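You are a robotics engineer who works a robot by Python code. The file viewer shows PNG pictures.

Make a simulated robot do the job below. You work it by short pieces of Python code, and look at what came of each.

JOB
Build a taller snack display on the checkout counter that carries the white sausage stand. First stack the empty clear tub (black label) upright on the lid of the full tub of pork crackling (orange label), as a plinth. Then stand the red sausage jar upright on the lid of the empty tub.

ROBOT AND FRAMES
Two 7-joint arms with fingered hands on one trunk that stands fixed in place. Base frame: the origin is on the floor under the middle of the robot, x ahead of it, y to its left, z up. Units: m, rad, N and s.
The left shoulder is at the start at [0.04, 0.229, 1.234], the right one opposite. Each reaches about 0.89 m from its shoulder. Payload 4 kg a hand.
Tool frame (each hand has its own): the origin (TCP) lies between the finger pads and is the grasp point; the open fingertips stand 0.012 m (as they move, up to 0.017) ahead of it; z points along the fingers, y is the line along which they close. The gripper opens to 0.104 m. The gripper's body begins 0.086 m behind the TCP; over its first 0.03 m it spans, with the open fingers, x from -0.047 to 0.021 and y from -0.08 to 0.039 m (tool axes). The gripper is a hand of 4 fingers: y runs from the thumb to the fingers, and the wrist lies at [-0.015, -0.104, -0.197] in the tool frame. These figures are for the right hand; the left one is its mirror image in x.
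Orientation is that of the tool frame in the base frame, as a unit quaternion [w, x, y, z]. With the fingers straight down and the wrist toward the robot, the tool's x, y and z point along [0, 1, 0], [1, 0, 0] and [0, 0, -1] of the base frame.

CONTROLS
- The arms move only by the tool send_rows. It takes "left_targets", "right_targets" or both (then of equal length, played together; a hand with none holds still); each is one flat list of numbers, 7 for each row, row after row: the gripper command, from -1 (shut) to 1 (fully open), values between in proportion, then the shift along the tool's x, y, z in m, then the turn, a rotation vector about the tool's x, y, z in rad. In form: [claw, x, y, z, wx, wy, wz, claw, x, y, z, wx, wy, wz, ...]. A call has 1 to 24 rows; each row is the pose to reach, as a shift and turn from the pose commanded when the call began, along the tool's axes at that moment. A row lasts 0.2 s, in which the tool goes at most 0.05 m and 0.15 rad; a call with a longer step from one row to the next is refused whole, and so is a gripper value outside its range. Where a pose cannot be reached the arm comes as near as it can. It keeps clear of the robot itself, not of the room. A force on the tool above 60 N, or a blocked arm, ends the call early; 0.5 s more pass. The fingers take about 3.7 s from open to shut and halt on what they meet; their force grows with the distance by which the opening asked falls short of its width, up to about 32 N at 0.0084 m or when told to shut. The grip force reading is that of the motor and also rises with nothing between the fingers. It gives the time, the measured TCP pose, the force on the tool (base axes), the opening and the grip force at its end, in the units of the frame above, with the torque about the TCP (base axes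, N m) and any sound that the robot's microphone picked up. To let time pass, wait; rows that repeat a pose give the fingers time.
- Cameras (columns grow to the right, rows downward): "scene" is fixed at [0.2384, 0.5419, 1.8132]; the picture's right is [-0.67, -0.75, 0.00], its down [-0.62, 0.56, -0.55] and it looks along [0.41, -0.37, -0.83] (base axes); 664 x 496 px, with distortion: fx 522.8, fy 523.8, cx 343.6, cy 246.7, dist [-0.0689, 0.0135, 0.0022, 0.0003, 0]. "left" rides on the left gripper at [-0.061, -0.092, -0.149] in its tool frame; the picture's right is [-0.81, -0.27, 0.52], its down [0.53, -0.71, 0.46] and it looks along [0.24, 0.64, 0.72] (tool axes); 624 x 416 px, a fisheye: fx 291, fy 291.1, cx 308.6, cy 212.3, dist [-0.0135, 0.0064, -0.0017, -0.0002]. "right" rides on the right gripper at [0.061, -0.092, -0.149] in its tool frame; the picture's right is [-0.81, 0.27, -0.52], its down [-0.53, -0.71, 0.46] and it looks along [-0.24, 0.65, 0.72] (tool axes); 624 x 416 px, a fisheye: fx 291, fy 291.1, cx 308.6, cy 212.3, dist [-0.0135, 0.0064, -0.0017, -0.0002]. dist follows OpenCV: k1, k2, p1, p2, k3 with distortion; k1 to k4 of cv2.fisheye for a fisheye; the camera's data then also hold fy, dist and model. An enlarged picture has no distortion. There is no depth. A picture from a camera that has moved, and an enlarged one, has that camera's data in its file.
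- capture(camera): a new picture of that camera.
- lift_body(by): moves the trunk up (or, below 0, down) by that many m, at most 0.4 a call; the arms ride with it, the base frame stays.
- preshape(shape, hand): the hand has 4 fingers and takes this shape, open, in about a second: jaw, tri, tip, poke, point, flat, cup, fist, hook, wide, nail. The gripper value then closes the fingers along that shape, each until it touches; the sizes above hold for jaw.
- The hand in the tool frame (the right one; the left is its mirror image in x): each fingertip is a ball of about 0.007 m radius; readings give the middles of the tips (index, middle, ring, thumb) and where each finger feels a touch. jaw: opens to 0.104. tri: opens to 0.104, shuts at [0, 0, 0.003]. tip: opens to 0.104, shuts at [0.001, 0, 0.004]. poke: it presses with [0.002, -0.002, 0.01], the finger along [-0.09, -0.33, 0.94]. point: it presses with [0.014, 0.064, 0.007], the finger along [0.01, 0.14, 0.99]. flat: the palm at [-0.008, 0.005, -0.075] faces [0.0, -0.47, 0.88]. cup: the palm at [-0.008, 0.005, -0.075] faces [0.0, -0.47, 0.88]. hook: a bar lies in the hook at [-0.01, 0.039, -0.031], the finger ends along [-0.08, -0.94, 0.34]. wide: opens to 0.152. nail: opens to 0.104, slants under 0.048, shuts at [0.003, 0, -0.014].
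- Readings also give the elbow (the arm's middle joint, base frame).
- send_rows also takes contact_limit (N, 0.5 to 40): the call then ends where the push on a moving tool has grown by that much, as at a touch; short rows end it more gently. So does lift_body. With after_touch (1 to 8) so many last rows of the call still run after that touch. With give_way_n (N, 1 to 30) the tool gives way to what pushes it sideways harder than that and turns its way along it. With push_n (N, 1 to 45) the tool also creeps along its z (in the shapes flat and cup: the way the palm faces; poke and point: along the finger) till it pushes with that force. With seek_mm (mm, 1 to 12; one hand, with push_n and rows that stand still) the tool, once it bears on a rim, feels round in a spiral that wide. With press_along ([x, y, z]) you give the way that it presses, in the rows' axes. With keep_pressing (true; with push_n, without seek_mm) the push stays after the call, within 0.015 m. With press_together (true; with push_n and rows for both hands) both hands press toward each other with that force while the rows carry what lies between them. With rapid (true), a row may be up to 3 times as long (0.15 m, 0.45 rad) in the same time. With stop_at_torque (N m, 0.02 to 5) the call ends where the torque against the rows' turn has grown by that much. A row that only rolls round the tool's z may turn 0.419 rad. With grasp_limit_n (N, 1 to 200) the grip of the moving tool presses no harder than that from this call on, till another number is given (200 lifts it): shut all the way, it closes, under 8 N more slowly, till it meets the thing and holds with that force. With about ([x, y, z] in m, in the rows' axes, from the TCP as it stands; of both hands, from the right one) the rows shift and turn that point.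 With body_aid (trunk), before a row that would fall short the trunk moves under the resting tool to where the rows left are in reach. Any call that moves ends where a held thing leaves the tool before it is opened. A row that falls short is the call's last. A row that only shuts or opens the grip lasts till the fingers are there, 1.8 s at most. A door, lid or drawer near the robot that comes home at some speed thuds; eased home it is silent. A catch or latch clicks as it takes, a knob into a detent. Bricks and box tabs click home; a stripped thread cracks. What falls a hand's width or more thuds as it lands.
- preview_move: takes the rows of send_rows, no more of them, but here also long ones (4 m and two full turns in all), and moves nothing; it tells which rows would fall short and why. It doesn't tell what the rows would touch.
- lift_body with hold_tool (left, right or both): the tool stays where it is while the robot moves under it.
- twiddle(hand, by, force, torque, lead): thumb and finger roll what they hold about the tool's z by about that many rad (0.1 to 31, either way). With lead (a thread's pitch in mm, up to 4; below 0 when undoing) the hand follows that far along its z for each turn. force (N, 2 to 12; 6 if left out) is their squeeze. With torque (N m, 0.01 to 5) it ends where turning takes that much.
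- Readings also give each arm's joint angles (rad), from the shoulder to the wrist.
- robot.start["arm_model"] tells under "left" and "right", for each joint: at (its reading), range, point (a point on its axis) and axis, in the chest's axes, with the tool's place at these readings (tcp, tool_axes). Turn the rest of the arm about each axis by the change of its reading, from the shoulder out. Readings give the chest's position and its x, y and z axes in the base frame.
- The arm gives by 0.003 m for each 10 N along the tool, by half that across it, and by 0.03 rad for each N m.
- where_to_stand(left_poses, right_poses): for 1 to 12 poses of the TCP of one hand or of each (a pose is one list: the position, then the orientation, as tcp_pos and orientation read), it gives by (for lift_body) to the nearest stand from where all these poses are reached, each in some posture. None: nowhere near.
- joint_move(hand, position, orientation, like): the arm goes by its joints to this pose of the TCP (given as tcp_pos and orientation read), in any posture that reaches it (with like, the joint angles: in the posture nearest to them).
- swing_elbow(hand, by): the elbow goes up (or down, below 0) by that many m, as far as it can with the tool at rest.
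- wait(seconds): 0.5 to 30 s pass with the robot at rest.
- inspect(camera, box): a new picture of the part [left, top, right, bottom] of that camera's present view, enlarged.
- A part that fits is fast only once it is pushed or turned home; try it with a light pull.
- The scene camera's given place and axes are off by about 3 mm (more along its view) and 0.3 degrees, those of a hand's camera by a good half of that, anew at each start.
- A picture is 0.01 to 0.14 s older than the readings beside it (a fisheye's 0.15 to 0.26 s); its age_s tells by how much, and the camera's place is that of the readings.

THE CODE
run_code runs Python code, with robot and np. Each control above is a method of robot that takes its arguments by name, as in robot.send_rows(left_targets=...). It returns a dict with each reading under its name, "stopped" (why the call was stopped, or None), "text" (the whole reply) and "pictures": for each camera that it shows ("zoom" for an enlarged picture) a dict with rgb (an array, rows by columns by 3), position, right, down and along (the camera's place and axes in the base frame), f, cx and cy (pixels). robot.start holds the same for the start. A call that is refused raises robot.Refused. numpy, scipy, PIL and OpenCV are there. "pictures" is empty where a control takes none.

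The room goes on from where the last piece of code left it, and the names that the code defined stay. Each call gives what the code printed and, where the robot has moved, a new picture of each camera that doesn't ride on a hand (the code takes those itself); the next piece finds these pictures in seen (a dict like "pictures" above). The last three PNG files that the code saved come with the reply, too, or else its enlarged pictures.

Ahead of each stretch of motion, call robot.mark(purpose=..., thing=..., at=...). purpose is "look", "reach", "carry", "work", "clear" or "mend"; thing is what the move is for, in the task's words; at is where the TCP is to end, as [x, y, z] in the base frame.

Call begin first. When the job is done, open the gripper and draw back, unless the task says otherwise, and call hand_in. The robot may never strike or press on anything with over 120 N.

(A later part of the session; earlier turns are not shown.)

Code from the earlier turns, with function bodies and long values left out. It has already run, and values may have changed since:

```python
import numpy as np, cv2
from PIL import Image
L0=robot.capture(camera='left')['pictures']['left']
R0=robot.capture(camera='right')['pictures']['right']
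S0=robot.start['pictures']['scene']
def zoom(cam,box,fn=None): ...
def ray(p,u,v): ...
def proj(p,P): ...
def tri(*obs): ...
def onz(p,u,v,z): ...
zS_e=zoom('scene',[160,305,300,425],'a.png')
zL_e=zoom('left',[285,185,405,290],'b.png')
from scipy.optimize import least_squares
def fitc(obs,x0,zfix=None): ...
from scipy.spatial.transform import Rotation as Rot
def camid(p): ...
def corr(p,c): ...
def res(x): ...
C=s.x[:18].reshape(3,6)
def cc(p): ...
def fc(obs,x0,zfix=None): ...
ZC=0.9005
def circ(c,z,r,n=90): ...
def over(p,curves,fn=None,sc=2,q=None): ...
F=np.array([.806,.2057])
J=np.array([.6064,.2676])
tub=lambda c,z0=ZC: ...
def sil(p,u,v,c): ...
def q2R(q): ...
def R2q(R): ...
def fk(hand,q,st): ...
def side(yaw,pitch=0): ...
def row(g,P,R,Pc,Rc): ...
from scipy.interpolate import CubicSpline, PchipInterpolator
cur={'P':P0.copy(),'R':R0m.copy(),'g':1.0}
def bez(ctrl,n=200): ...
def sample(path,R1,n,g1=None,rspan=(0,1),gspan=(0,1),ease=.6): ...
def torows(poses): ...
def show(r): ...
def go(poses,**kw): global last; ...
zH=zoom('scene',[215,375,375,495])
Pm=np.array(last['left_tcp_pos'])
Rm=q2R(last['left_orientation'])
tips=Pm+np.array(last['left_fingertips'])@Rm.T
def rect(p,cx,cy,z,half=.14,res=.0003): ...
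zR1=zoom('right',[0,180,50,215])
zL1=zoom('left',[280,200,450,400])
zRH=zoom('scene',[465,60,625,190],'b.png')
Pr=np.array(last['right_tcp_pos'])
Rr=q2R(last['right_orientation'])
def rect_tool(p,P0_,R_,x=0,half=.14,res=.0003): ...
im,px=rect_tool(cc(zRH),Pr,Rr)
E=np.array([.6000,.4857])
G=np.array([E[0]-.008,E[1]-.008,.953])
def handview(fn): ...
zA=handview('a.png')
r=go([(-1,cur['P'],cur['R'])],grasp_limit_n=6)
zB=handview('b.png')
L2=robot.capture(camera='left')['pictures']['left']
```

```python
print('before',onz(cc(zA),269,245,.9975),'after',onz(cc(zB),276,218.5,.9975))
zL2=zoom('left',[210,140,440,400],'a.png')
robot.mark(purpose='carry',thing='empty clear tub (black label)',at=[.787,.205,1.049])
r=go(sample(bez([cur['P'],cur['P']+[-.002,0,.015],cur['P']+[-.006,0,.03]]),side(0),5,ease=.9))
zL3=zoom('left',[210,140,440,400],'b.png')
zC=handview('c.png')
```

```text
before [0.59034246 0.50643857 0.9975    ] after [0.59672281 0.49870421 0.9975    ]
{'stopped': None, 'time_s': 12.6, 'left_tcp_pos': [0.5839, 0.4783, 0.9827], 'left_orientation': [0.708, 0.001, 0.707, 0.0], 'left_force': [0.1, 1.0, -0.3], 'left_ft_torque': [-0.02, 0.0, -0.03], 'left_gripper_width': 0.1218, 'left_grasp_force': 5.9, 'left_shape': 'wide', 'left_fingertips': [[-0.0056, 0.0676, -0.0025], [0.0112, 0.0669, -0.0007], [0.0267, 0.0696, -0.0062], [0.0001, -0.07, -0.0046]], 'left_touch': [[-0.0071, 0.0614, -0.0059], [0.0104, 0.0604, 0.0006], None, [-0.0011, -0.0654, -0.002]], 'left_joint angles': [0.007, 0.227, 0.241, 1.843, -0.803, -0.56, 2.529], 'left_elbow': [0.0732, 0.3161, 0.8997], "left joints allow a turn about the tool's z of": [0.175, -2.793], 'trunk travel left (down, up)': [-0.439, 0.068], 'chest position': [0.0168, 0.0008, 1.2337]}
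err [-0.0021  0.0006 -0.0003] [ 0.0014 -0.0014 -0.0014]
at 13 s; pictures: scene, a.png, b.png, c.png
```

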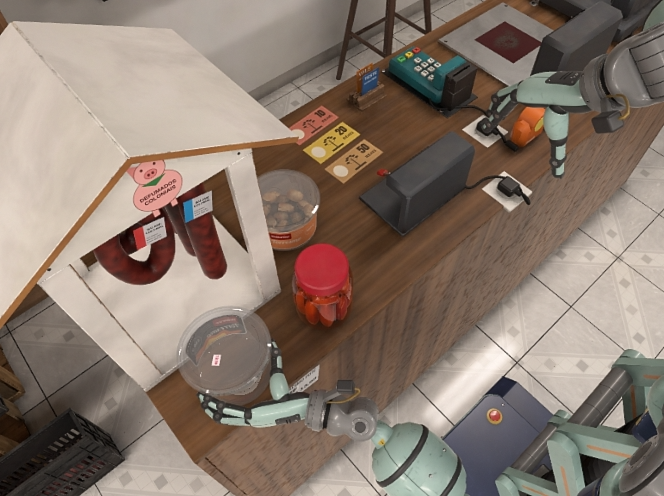

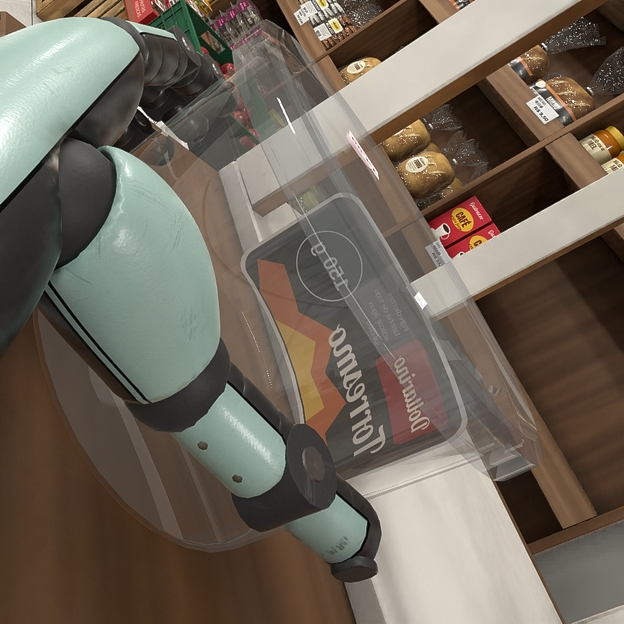

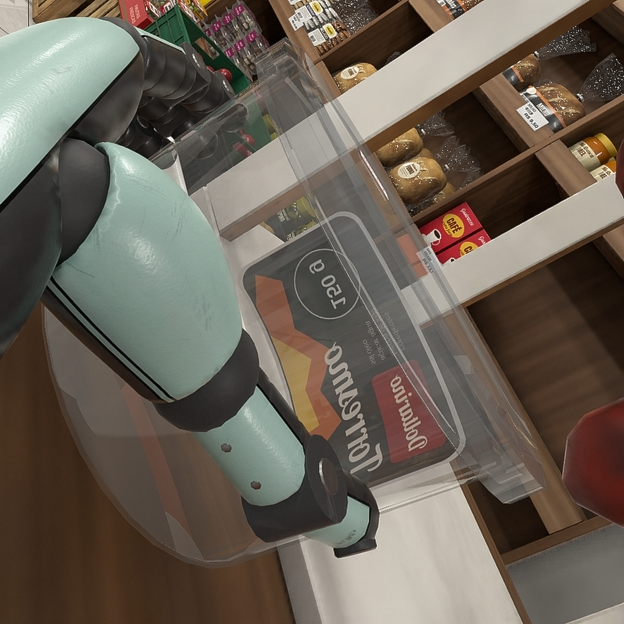

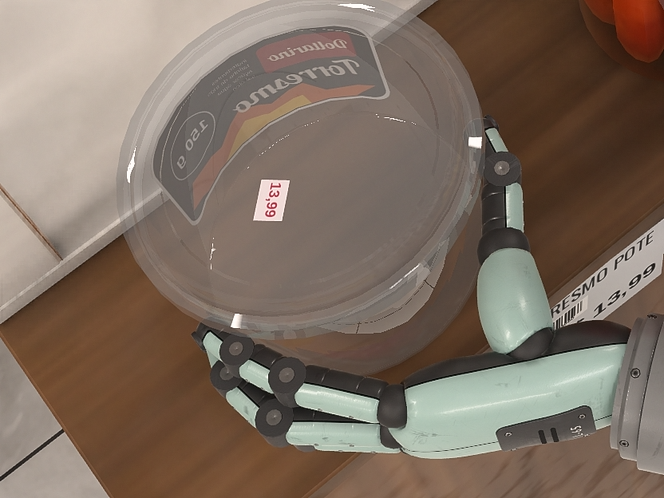

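```python
def Rc(p): return np.array([p['right'],p['down'],p['along']]).T
def cL(p):
    M=Rc(p)@Rc(L0).T;return corr(p,np.r_[M@C[1][:3],M@C[1][3:]])
def cR(p):
    M=Rc(p)@Rc(R0).T;return corr(p,np.r_[M@C[2][:3],M@C[2][3:]])
def cS(p): return corr(p,C[0])
fe={'A':[(279.5,282),(220,327),(334.5,166)],'B1':[(349,89),(352,145),(406,406)],'B2':[(354,114),(363,169),(361,418)],'B3':[(258,138),(264,183),(333.5,328)],'B4':[(250,118),(252,163),(376,316)],'C':[(184,289),None,(210,232.5)],'D':[(185,219),(194,256),(281.5,240)]}
FT={}
for k,v in fe.items():
    X,e=tri(*[(p,*uv) for p,uv in zip((cS(zS_e),cL(zL_e),cL(zL1)),v) if uv]);FT[k]=X-np.r_[E,ZC];print(k,X.round(4),e,np.hypot(*FT[k][:2]).round(4))
def tubpose(obs,x0):
    def res(x):
        R=Rot.from_rotvec(x[3:]).as_matrix()
        return np.concatenate([(proj(p,x[:3]+R@FT[k])[0]-uv) for p,d in obs for k,uv in d.items()])
    s=least_squares(res,np.r_[x0,0,0,0]);return s.x[:3].round(4),np.degrees(s.x[3:]).round(1),s.fun.std().round(2)
print(tubpose([(cL(zL2),dict(A=(363,154),B1=(433,428),B2=(391,446),B3=(365,358),B4=(403,340),C=(257,261),D=(329,266))),(cS(zB),dict(A=(276,218.5),B1=(344,47),B2=(349,70),B3=(261,89),B4=(254,71),C=(191,222),D=(194,160)))],[.6,.48,.9]))
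print(tubpose([(cL(zL3),dict(B1=(442,445),B2=(398,464),B3=(372,378),B4=(412,359),C=(255,276),D=(326,284))),(cS(zC),dict(A=(272,200),B1=(352,33),B2=(356,57),B3=(264,75),B4=(257,55),C=(195,213),D=(192,147)))],[.6,.48,.93]))
zSm=zoom('scene',[345,120,505,245],'a.png');zRm=zoom('right',[215,185,345,305],'b.png')
zL4=zoom('left',[210,140,440,400],'c.png')
```

```text
A [0.5912 0.5077 0.9954] [0.0013, 0.0009, 0.0021] 0.0237
B1 [0.6545 0.4359 0.9671] [0.0018, 0.0013, 0.0023] 0.0739
B2 [0.6532 0.4386 0.9493] [0.0012, 0.0007, 0.0019] 0.0711
B3 [0.6714 0.4772 0.9516] [0.0021, 0.0017, 0.002] 0.0719
B4 [0.6709 0.4748 0.9705] [0.0006, 0.0002, 0.0008] 0.0717
C [0.6486 0.5362 0.92  ] [0.0005, 0.0005] 0.0701
D [0.6617 0.5201 0.9486] [0.0012, 0.0008, 0.0016] 0.0706
(array([0.6035, 0.4802, 0.8992]), array([ 0.2,  1.4, -2.5]), np.float64(5.0))
(array([0.5991, 0.4739, 0.9287]), array([-1.1,  3.9, -3.2]), np.float64(3.11))
at 13 s; pictures: a.png, b.png, c.png
```

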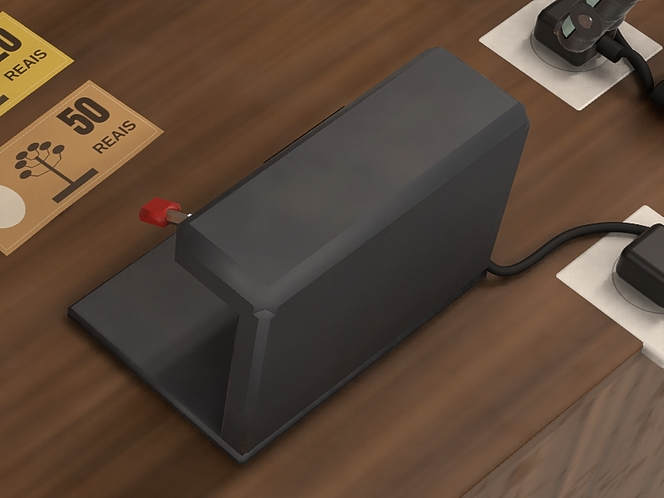

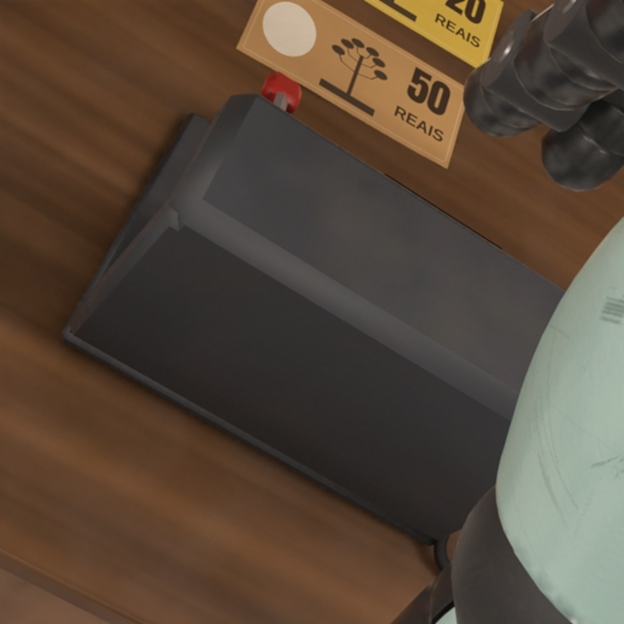

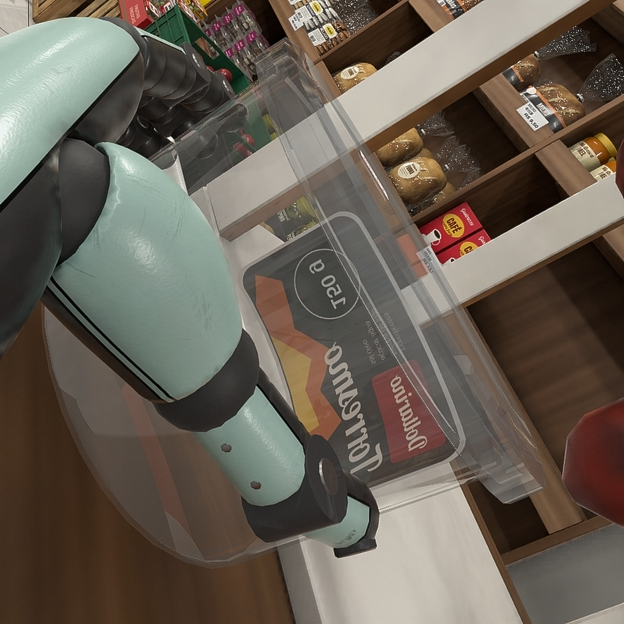

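```python
print('lamp top corner',tri((cS(zSm),262,314),(cR(zRm),175,217)),'base',tri((cS(zSm),243,461),(cR(zRm),66,335)),tri((cS(zSm),69,312),(cR(zRm),193,114)),'switch',tri((cS(zSm),158,211),(cR(zRm),281,88)))
q=robot.capture(camera='left');print({k:v for k,v in q.items() if k!='pictures'})
a=cv2.cvtColor(zL3['rgb'],cv2.COLOR_RGB2GRAY);b=cv2.cvtColor(zL4['rgb'],cv2.COLOR_RGB2GRAY)
print(cv2.phaseCorrelate(a[340:470,320:450].astype('f4'),b[340:470,320:450].astype('f4')))
r=robot.wait(seconds=1.0);last=r;show(r)
zL5=zoom('left',[210,140,440,400],'a.png')
b=cv2.cvtColor(zL5['rgb'],cv2.COLOR_RGB2GRAY)
print(cv2.phaseCorrelate(a[340:470,320:450].astype('f4'),b[340:470,320:450].astype('f4')))
```

```text
lamp top corner (array([0.62478151, 0.03585449, 1.02490731]), [0.0002, 0.0002]) base (array([0.61986924, 0.03853853, 0.90683517]), [0.0001, 0.0001]) (array([0.75757159, 0.03841832, 0.90490362]), [0.0005, 0.0005]) switch (array([0.71189899, 0.02176093, 1.01546827]), [0.0001, 0.0001])
{'stopped': None, 'text': 'taken', 'taken': ''}
((0.4953312837905912, 0.5094815441647), 0.9898303685757358)
{'stopped': None, 'time_s': 13.6, 'left_tcp_pos': [0.5841, 0.4781, 0.9826], 'left_orientation': [0.708, 0.001, 0.707, 0.0], 'left_force': [-0.2, -0.4, -0.4], 'left_mean force': [-0.07, 0.08, -0.56], 'left_ft_torque': [0.03, 0.02, 0.0], 'left_gripper_width': 0.1216, 'left_grasp_force': 5.8, 'left_shape': 'wide', 'left_fingertips': [[-0.0056, 0.0676, -0.0025], [0.0112, 0.0669, -0.0007], [0.0265, 0.07, -0.006], [0.0011, -0.0703, -0.0039]], 'left_touch': [[-0.0065, 0.0611, -0.0058], [0.0097, 0.0612, 0.0007], None, [0.0003, -0.0642, -0.0016]], 'left_joint angles': [0.009, 0.225, 0.241, 1.843, -0.805, -0.559, 2.529], 'left_elbow': [0.0732, 0.3161, 0.8997], 'trunk travel left (down, up)': [-0.439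, 0.068], 'chest position': [0.017, 0.0008, 1.2337]}
((0.4943582031010152, 0.46444455099911863), 0.9767298358556175)
at 14 s; pictures: scene, a.png
```

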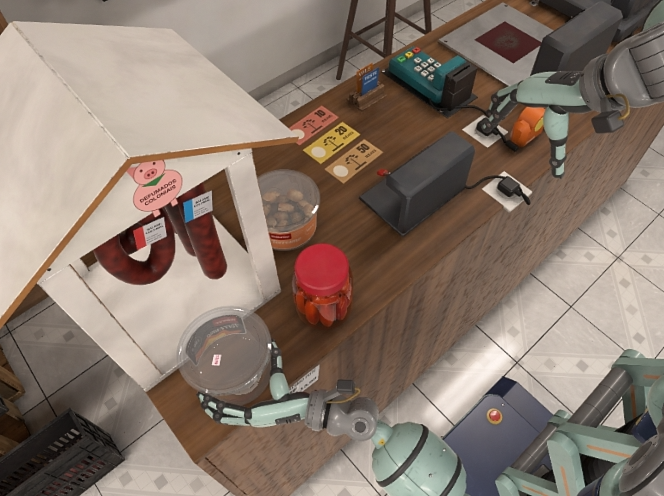

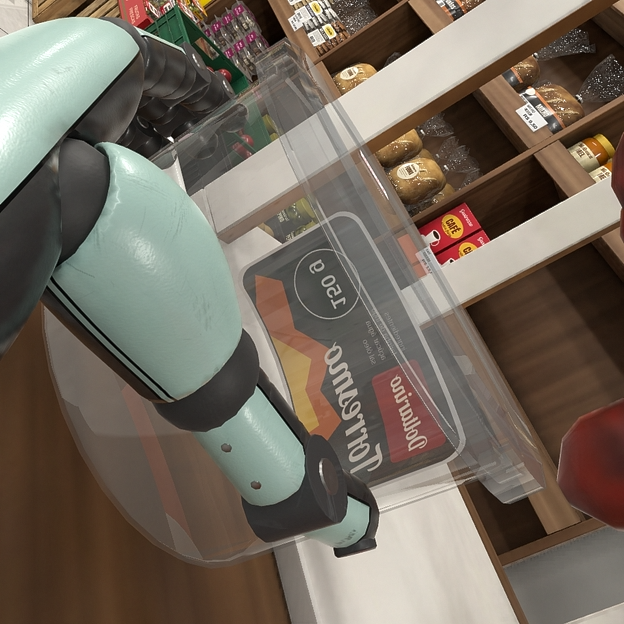

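```python
def spl(w,n=300):
    w=np.array(w,float);s=np.r_[0,np.cumsum(np.linalg.norm(np.diff(w,axis=0),axis=1))]
    return CubicSpline(s,w,bc_type='natural')(np.linspace(0,s[-1],n))
path=spl([cur['P'],(.570,.470,1.07),(.555,.41,1.132),(.555,.31,1.14),(.585,.225,1.14),(.66,.195,1.138),(.74,.198,1.122),(.782,.206,1.08)])
print('post clear',np.hypot(path[:,0]+.025-.687,path[:,1]-np.clip(path[:,1],.312,.365)).min()-.0765)
m=np.hypot(path[:,0]+.02-J[0],path[:,1]-J[1])<.15;print('lowest over jar',path[m,2].min()-.057)
poses=sample(path,side(0,-2),24,ease=.8)
pv=robot.preview_move(left_targets=torows(poses));print(pv['text'])
if 'every row is in reach' in pv['text']:
    robot.mark(purpose='carry',thing='empty clear tub (black label)',at=[.783,.206,1.049])
    r=go(poses)
    zL6=zoom('left',[210,140,440,400],'a.png')
    zS6=zoom('scene',[215,115,385,260],'b.png')
    zR6=zoom('right',[150,45,280,185],'c.png')
```

```text
post clear 0.029955797711448504
lowest over jar 1.0738147416722823
every row is in reach
left fingertips at the last pose, as now bent (base frame): [[0.779, 0.273, 1.088], [0.781, 0.273, 1.071], [0.776, 0.276, 1.055], [0.777, 0.136, 1.081]]
{'stopped': None, 'time_s': 18.9, 'left_tcp_pos': [0.78, 0.2076, 1.0831], 'left_orientation': [0.721, 0.0, 0.693, 0.0], 'left_force': [-0.4, -1.2, -1.3], 'left_ft_torque': [0.0, 0.01, 0.01], 'left_gripper_width': 0.1209, 'left_grasp_force': 5.7, 'left_shape': 'wide', 'left_fingertips': [[-0.0056, 0.0678, -0.0024], [0.0112, 0.0669, -0.0007], [0.0265, 0.07, -0.006], [-0.0002, -0.0685, -0.0039]], 'left_touch': [[-0.0064, 0.0613, -0.0071], [0.0095, 0.0617, 0.001], None, [-0.0015, -0.0646, -0.0017]], 'left_joint angles': [0.766, 0.115, -0.602, 1.265, -1.002, -1.203, 2.882], 'left_elbow': [0.2979, 0.2529, 1.0022], "left joints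 allow a turn about the tool's z of": [6.283, -2.443], 'trunk travel left (down, up)': [-0.439, 0.068], 'chest position': [0.0173, 0.0007, 1.2333]}
err [-0.002   0.0016  0.0031] [ 0.     -0.0047 -0.    ]
at 19 s; pictures: scene, a.png, b.png, c.png
```

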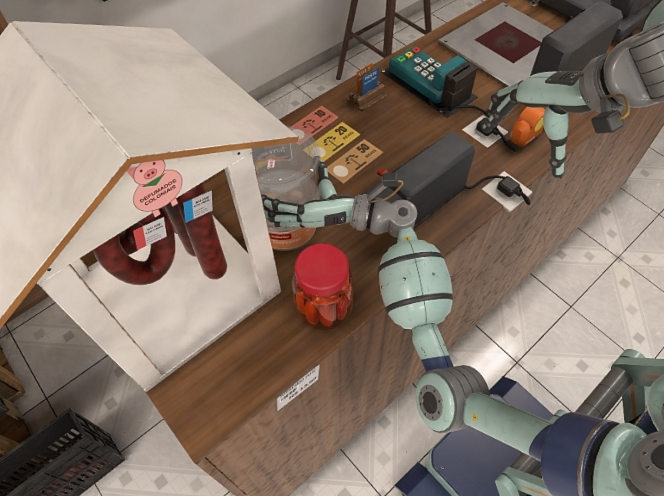

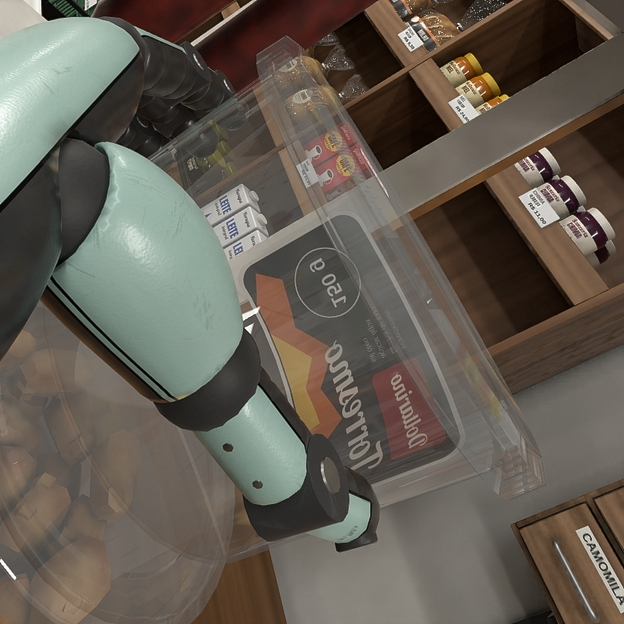

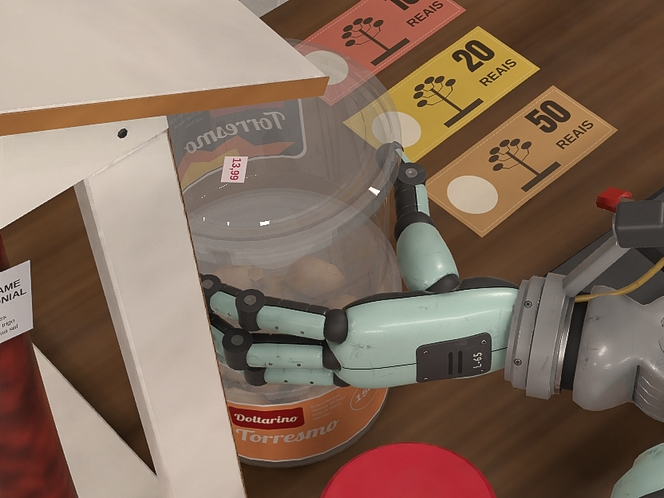

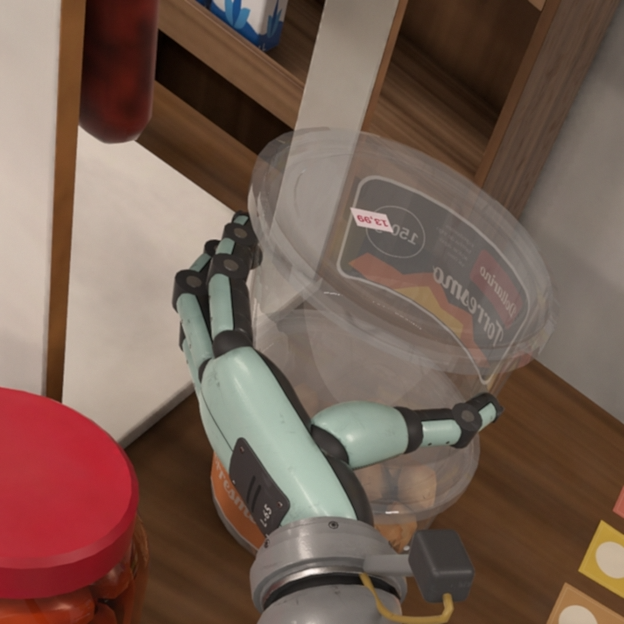

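```python
for k,v in fe.items():
    X,e=tri(*[(p,*uv) for p,uv in zip((cS(zS_e),cL(zL_e),cL(zL1)),v) if uv]);FT[k]=X-np.r_[E,ZC]
FT['A']=np.array([.5903,.5065,.997])-np.r_[E,ZC]
oL=(cL(zL6),dict(B1=(439,441),B2=(395,461),B3=(372,377),B4=(410,358),C=(256,273),D=(327,282)))
oS=(cS(zS6),dict(A=(234,169.5)))
oR=(cR(zR6),dict(A=(372,220),B1=(525,291),B2=(511,322),B3=(469,277),B4=(482,248),C=(349,262),D=(394,231)))
print(tubpose([oL,oS,oR],[.8,.2,1.03]))
print('price',tri((oS[0],234,169.5),(oR[0],372,220)))
def fit3(obs,x0,r):
    def res(x):
        n=Rot.from_rotvec([x[3],x[4],0]).as_matrix()[:,2];out=[]
        for p,pts in obs:
            for u,v in pts:
                o,d=ray(p,u,v);P=o+d*((x[:3]-o)@n)/(d@n);out.append(np.linalg.norm(P-x[:3])-r)
        return np.array(out)
    s=least_squares(res,np.r_[x0,0,0]);return s.x[:3].round(4),np.degrees(s.x[3:]).round(1),s.fun.std().round(4)
zS7=zoom('scene',[235,115,355,255]);zR7=zoom('right',[170,65,270,180]);L7=robot.capture(camera='left')['pictures']['left']
zL7=zoom('left',[150,140,440,415])
cur_t=lambda c,z0:[circ(c,z0+.096,.0765,140),circ(c,z0+.086,.0765,140),circ(c,z0+.002,.064,140)]
for p,q,f in((zS7,cS,'a.png'),(zR7,cR,'b.png'),(zL7,cL,'c.png')): over(p,cur_t(F,1.029)+[circ(F,.9965,.0765,200)],f,2,q=q(p))
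```

```text
(array([0.8049, 0.2029, 1.0249]), array([-1.6,  0.6, -1.1]), np.float64(4.26))
price (array([0.78974299, 0.2257587 , 1.12608309]), [0.0, 0.0])
at 19 s; pictures: a.png, b.png, c.png
```

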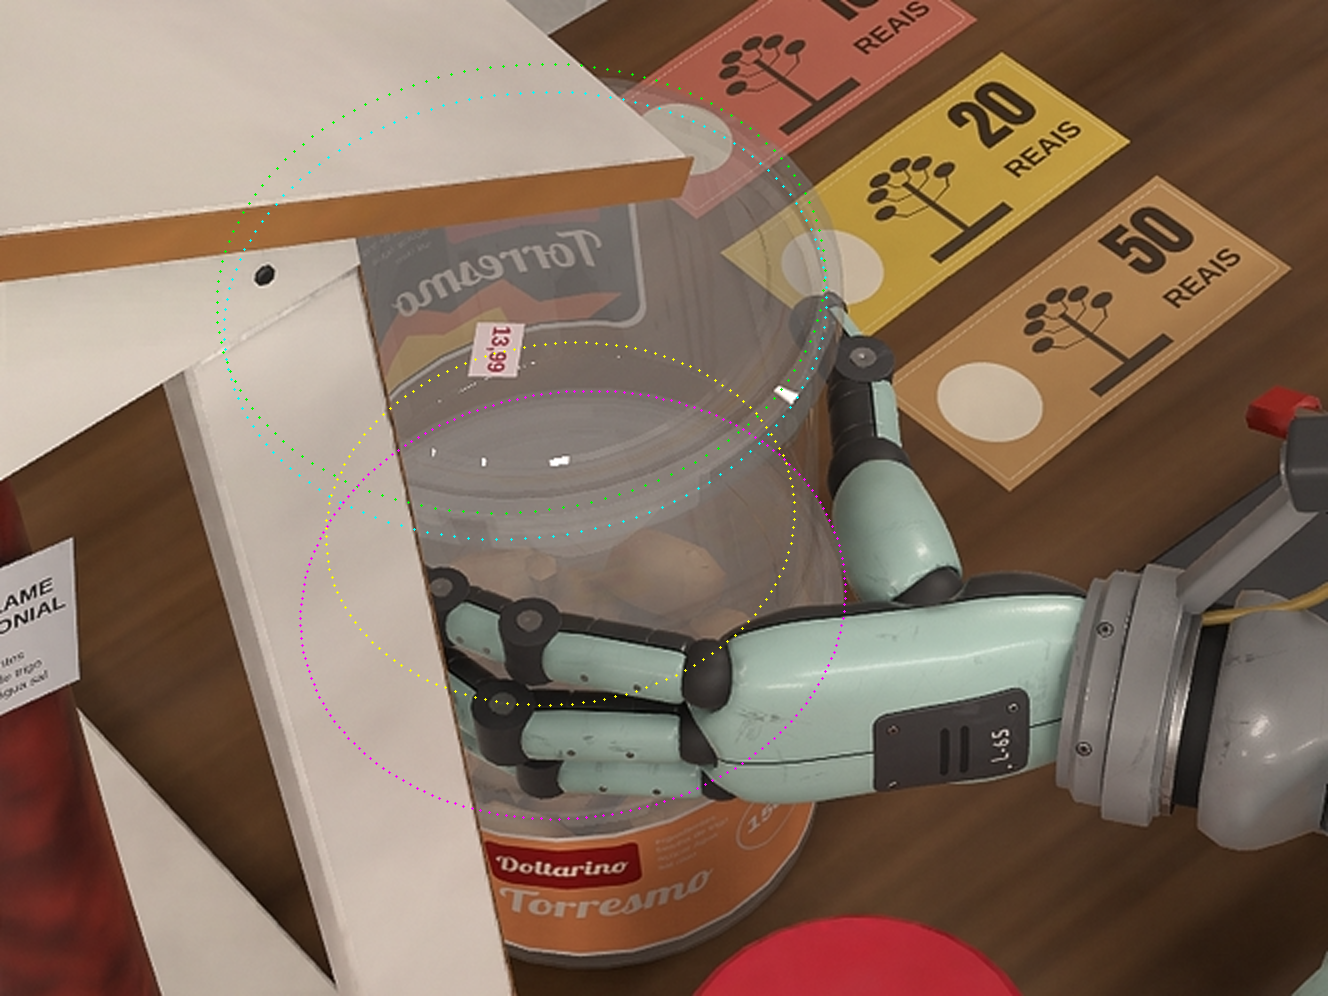

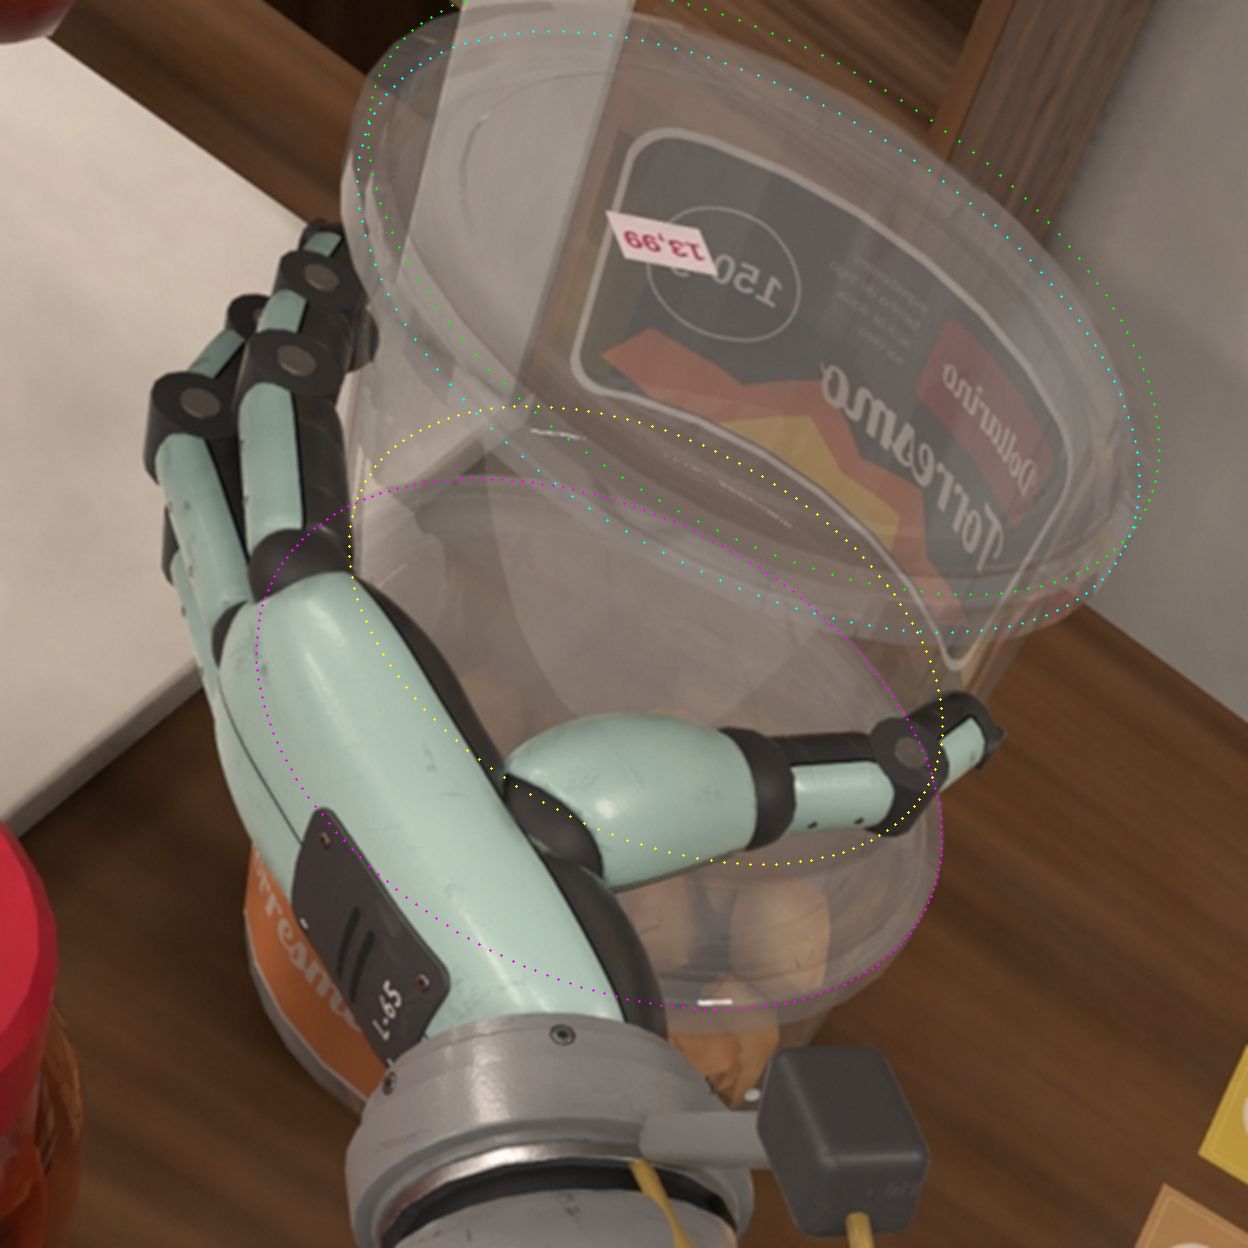

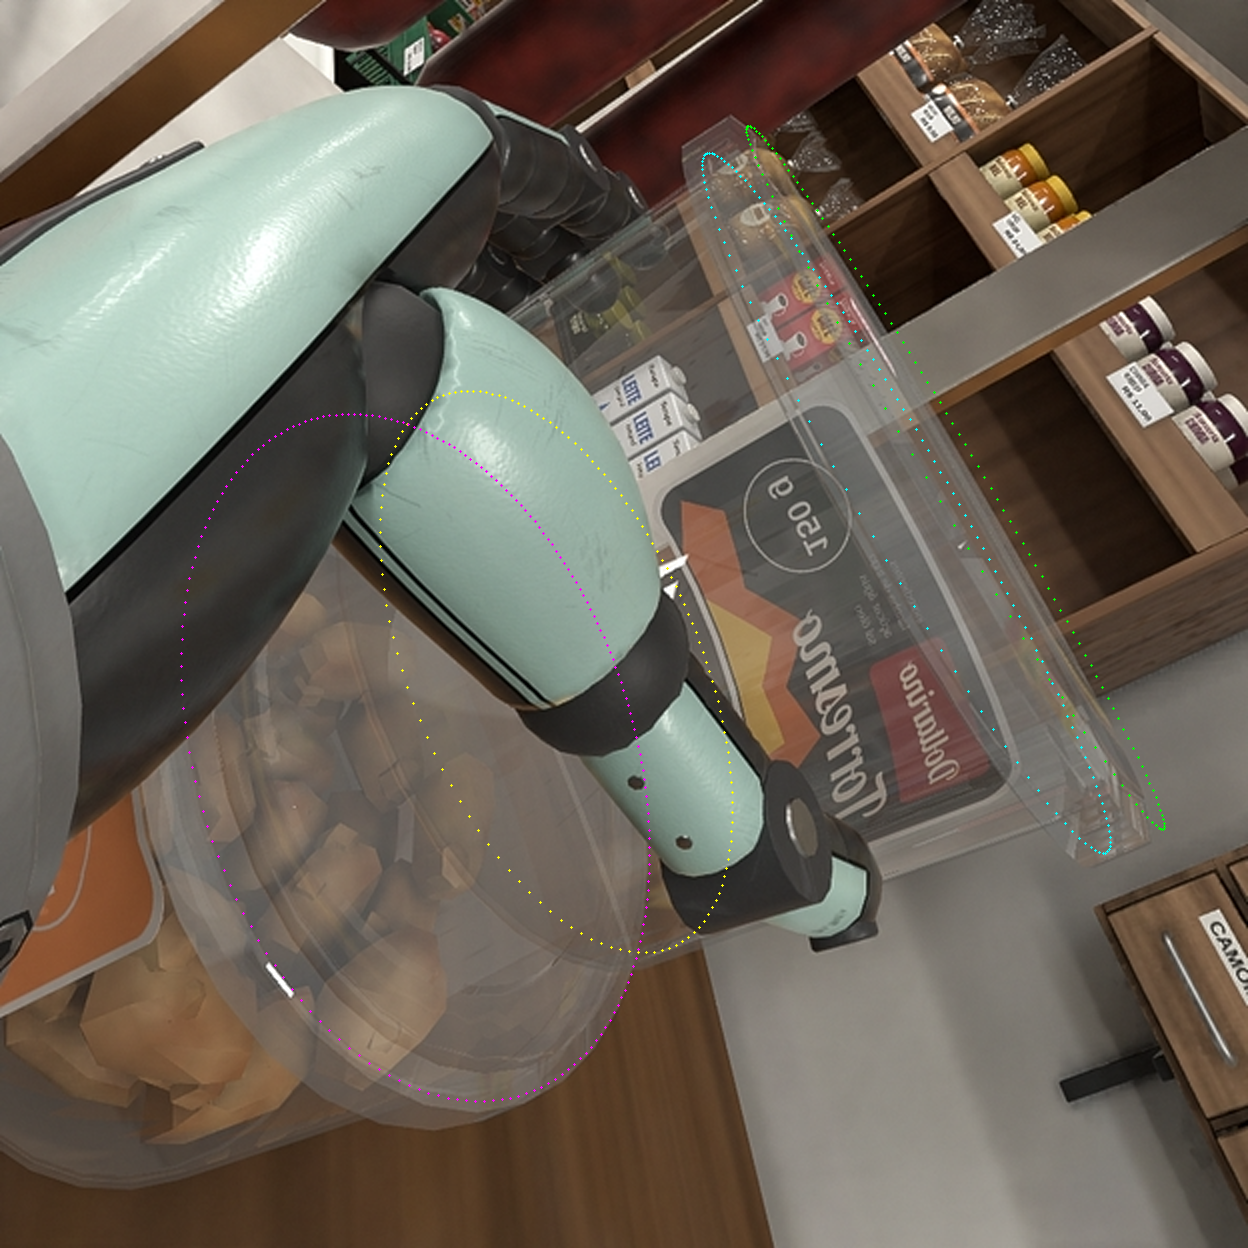

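```python
h=lambda L:[(u/2,v/2) for u,v in L]
print(fit3([(cS(zS7),h([(620,80),(720,112),(800,175),(842,280)])),(cR(zR7),h([(345,170),(370,75),(440,22),(650,15),(850,85),(1000,195),(1100,320),(1145,470)]))],[.8,.2,1.12],.0765))
Rp=side(0,-2.6)
A=np.array([.7855,.2085,1.056])
poses=sample(bez([cur['P'],[.7855,.2085,1.07],A]),Rp,6,ease=.3)+[(-1,A-[0,0,.001*i],Rp) for i in range(1,8)]
r=go(poses,contact_limit=2.0)
print(r['text'][:300])
zS7=zoom('scene',[235,115,355,255]);zR7=zoom('right',[170,65,270,180]);zL7=zoom('left',[150,140,440,415])
for p,q,f in((zS7,cS,'a.png'),(zR7,cR,'b.png'),(zL7,cL,'c.png')): over(p,cur_t(F,.9965)+[circ(F,.9965,.0765,200)],f,2,q=q(p))
```

```text
(array([0.7988, 0.2054, 1.1236]), array([-0.4, -1.6]), np.float64(0.0005))
{'stopped': None, 'time_s': 21.9, 'left_tcp_pos': [0.7861, 0.2083, 1.0512], 'left_orientation': [0.725, -0.001, 0.688, 0.0], 'left_force': [-0.3, -0.5, -0.7], 'left_ft_torque': [0.08, 0.01, 0.0], 'left_gripper_width': 0.1219, 'left_grasp_force': 5.7, 'left_shape': 'wide', 'left_fingertips': [[-0.0051, 0.0682, -0.0029], [0.0112, 0.0669, -0.0007], [0.0265, 0.07, -0.006], [0.0003, -0.0691, -0.0037]], 'left_touch': [[-0.0062, 0.062, -0.0061], [0.0111, 0.0622, 0.0011], None, [-0.0008, -0.064, -0.0022]], 'left_joint angles': [0.738, 0.075, -0.555, 1.166, -1.107, -1.129, 2.972], 'left_elbow': [0.2921, 0.2395, 0.9988], "left joints allow a turn about the tool's z of": [6.283, -4.014], 'trunk travel left (down, up)': [-0.439, 0.068], 'chest position': [0.0172, 0.0006, 1.2337]}
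err [ 0.0006 -0.0002  0.0022] [-0.0014 -0.007   0.0014]
time_s: 21.9
left_tcp_pos: [0.7861, 0.2083, 1.0512]
left_orientation: [0.725, -0.001, 0.688, 0.0]
left_force: [-0.3, -0.5, -0.7]
left_ft_torque: [0.08, 0.01, 0.0]
left_gripper_width: 0.1219
left_grasp_force: 5.7
left_shape: wide
left_fingertips: [[-0.0051, 0.0682, -0.0029], [0.0112, 0.0669, -0.0007]
at 22 s; pictures: scene, a.png, b.png, c.png
```

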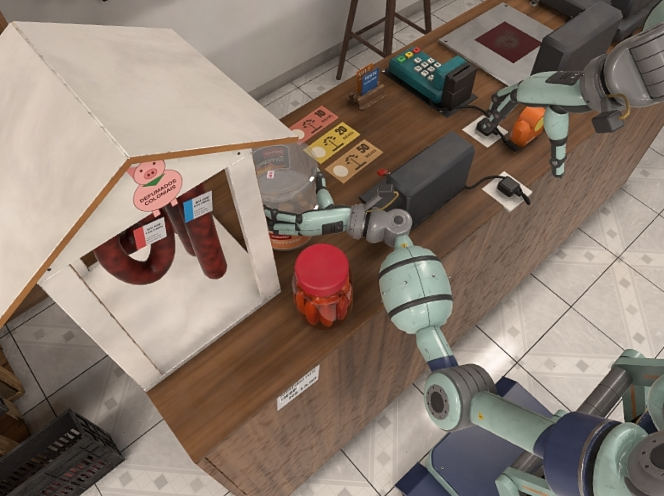

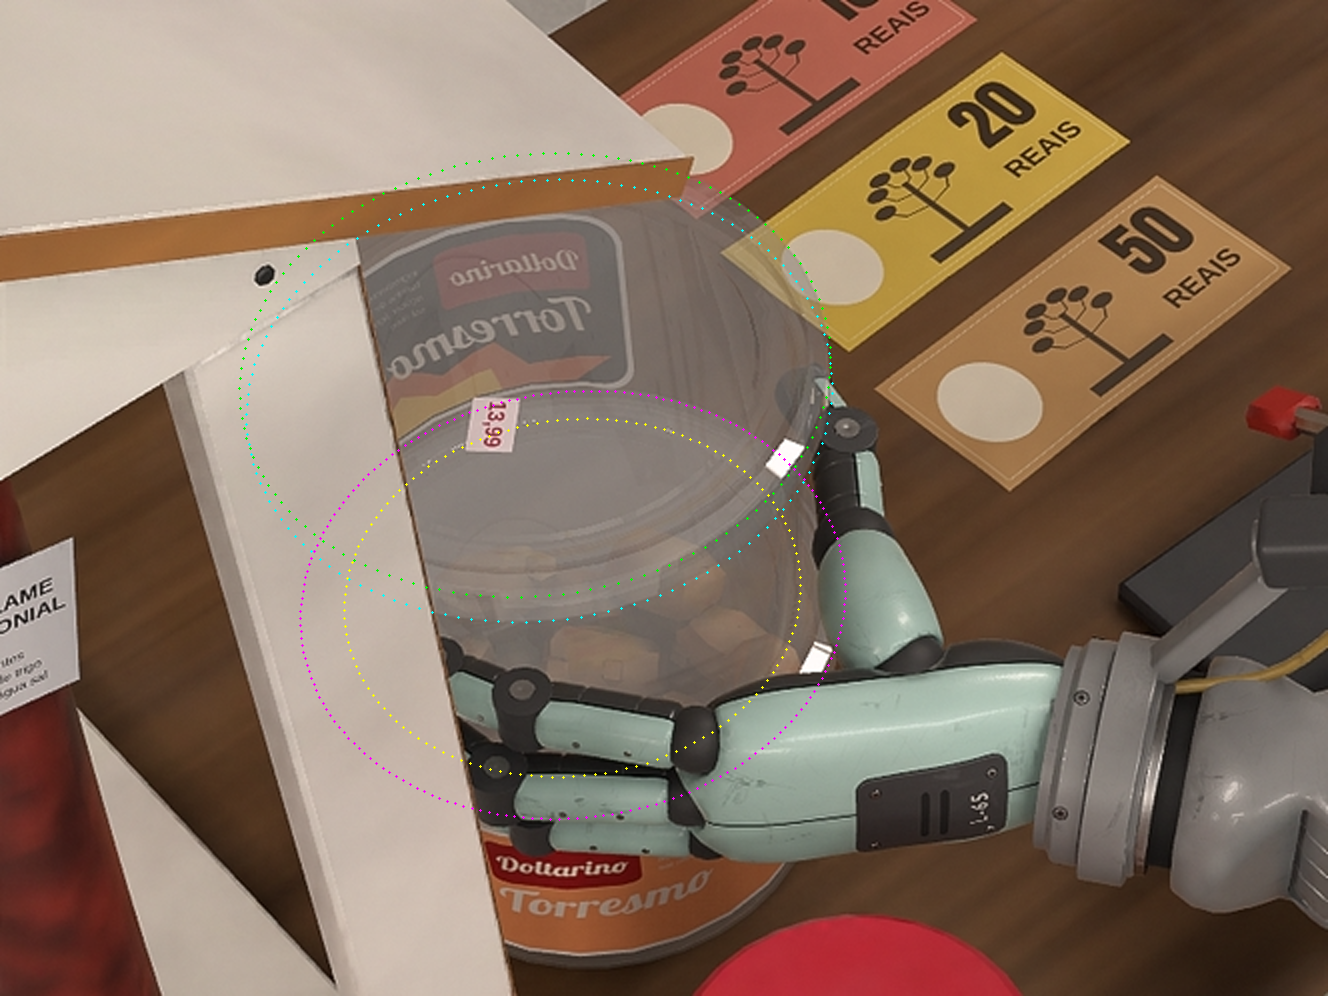

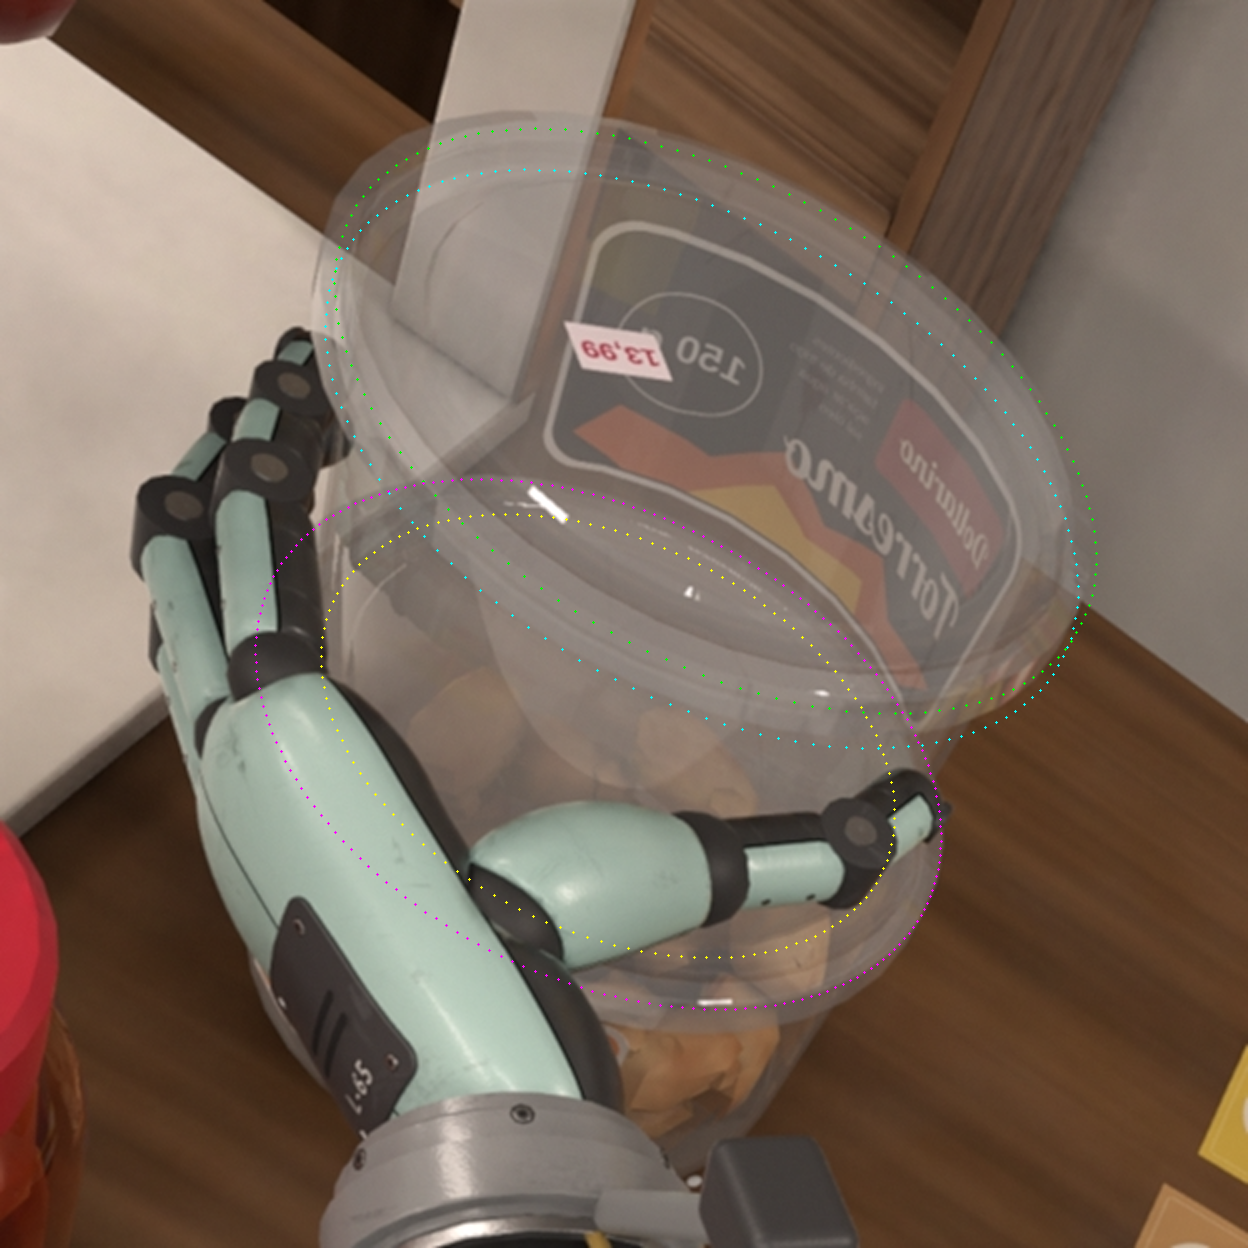

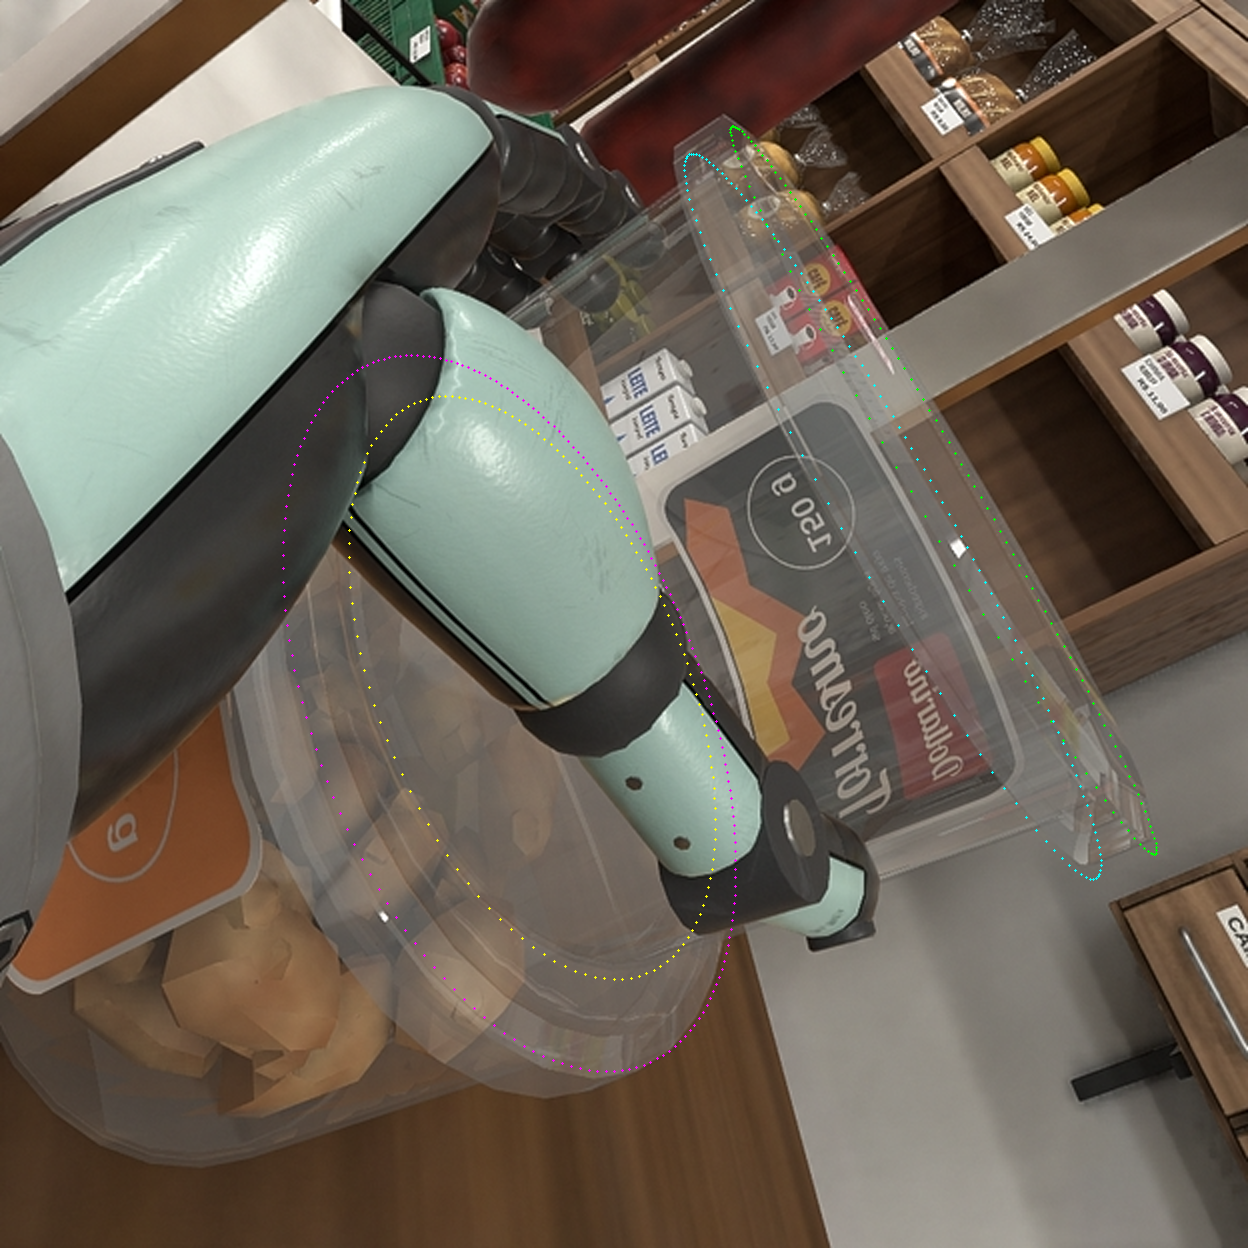

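```python
A=cur['P'].copy()
poses=[(-1,A+np.array([0,-.0002,-.0008])*i,side(0,-2.6+.16*i)) for i in range(1,6)]
r=go(poses,contact_limit=1.5)
zR7=zoom('right',[170,65,270,180]);zL7=zoom('left',[150,140,440,415])
for p,q,f in((zR7,cR,'b.png'),(zL7,cL,'c.png')): over(p,cur_t(F,.9965)+[circ(F,.9965,.0765,200)],f,2,q=q(p))
```

```text
{'stopped': "stopped in row 3 (left hand): the force on the tool changed by as much as was asked; the commanded pose now lies on the row's line, as far along as the tool got", 'time_s': 22.9, 'left_tcp_pos': [0.7856, 0.2087, 1.0508], 'left_orientation': [0.723, -0.001, 0.691, 0.001], 'left_force': [-0.4, 1.3, 0.9], 'left_ft_torque': [0.04, 0.02, -0.02], 'left_gripper_width': 0.1219, 'left_grasp_force': 6.0, 'left_shape': 'wide', 'left_fingertips': [[-0.0051, 0.0682, -0.0029], [0.0112, 0.0669, -0.0007], [0.0265, 0.07, -0.006], [-0.001, -0.0684, -0.005]], 'left_touch': [[-0.0071, 0.0623, -0.0066], [0.0095, 0.0617, 0.0018], None, [-0.0007, -0.0638, -0.0021]], 'left_joint angles': [0.737, 0.075, -0.553, 1.171, -1.101, -1.131, 2.965], 'left_elbow': [0.2921, 0.2395, 0.9988], "left joints allow a turn about the tool's z of": [6.283, -4.014], 'trunk travel left (down, up)': [-0.439, 0.068], 'chest position': [0.0171, 0.0006, 1.2336], 'stopped in row 3 (left hand)': "the force on the tool changed by as much as was asked; the commanded pose now lies on the row's line, as far along as the tool got"}
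err [0.0001 0.0012 0.0058] [-0.     -0.0138  0.0028]
at 23 s; pictures: scene, b.png, c.png
```

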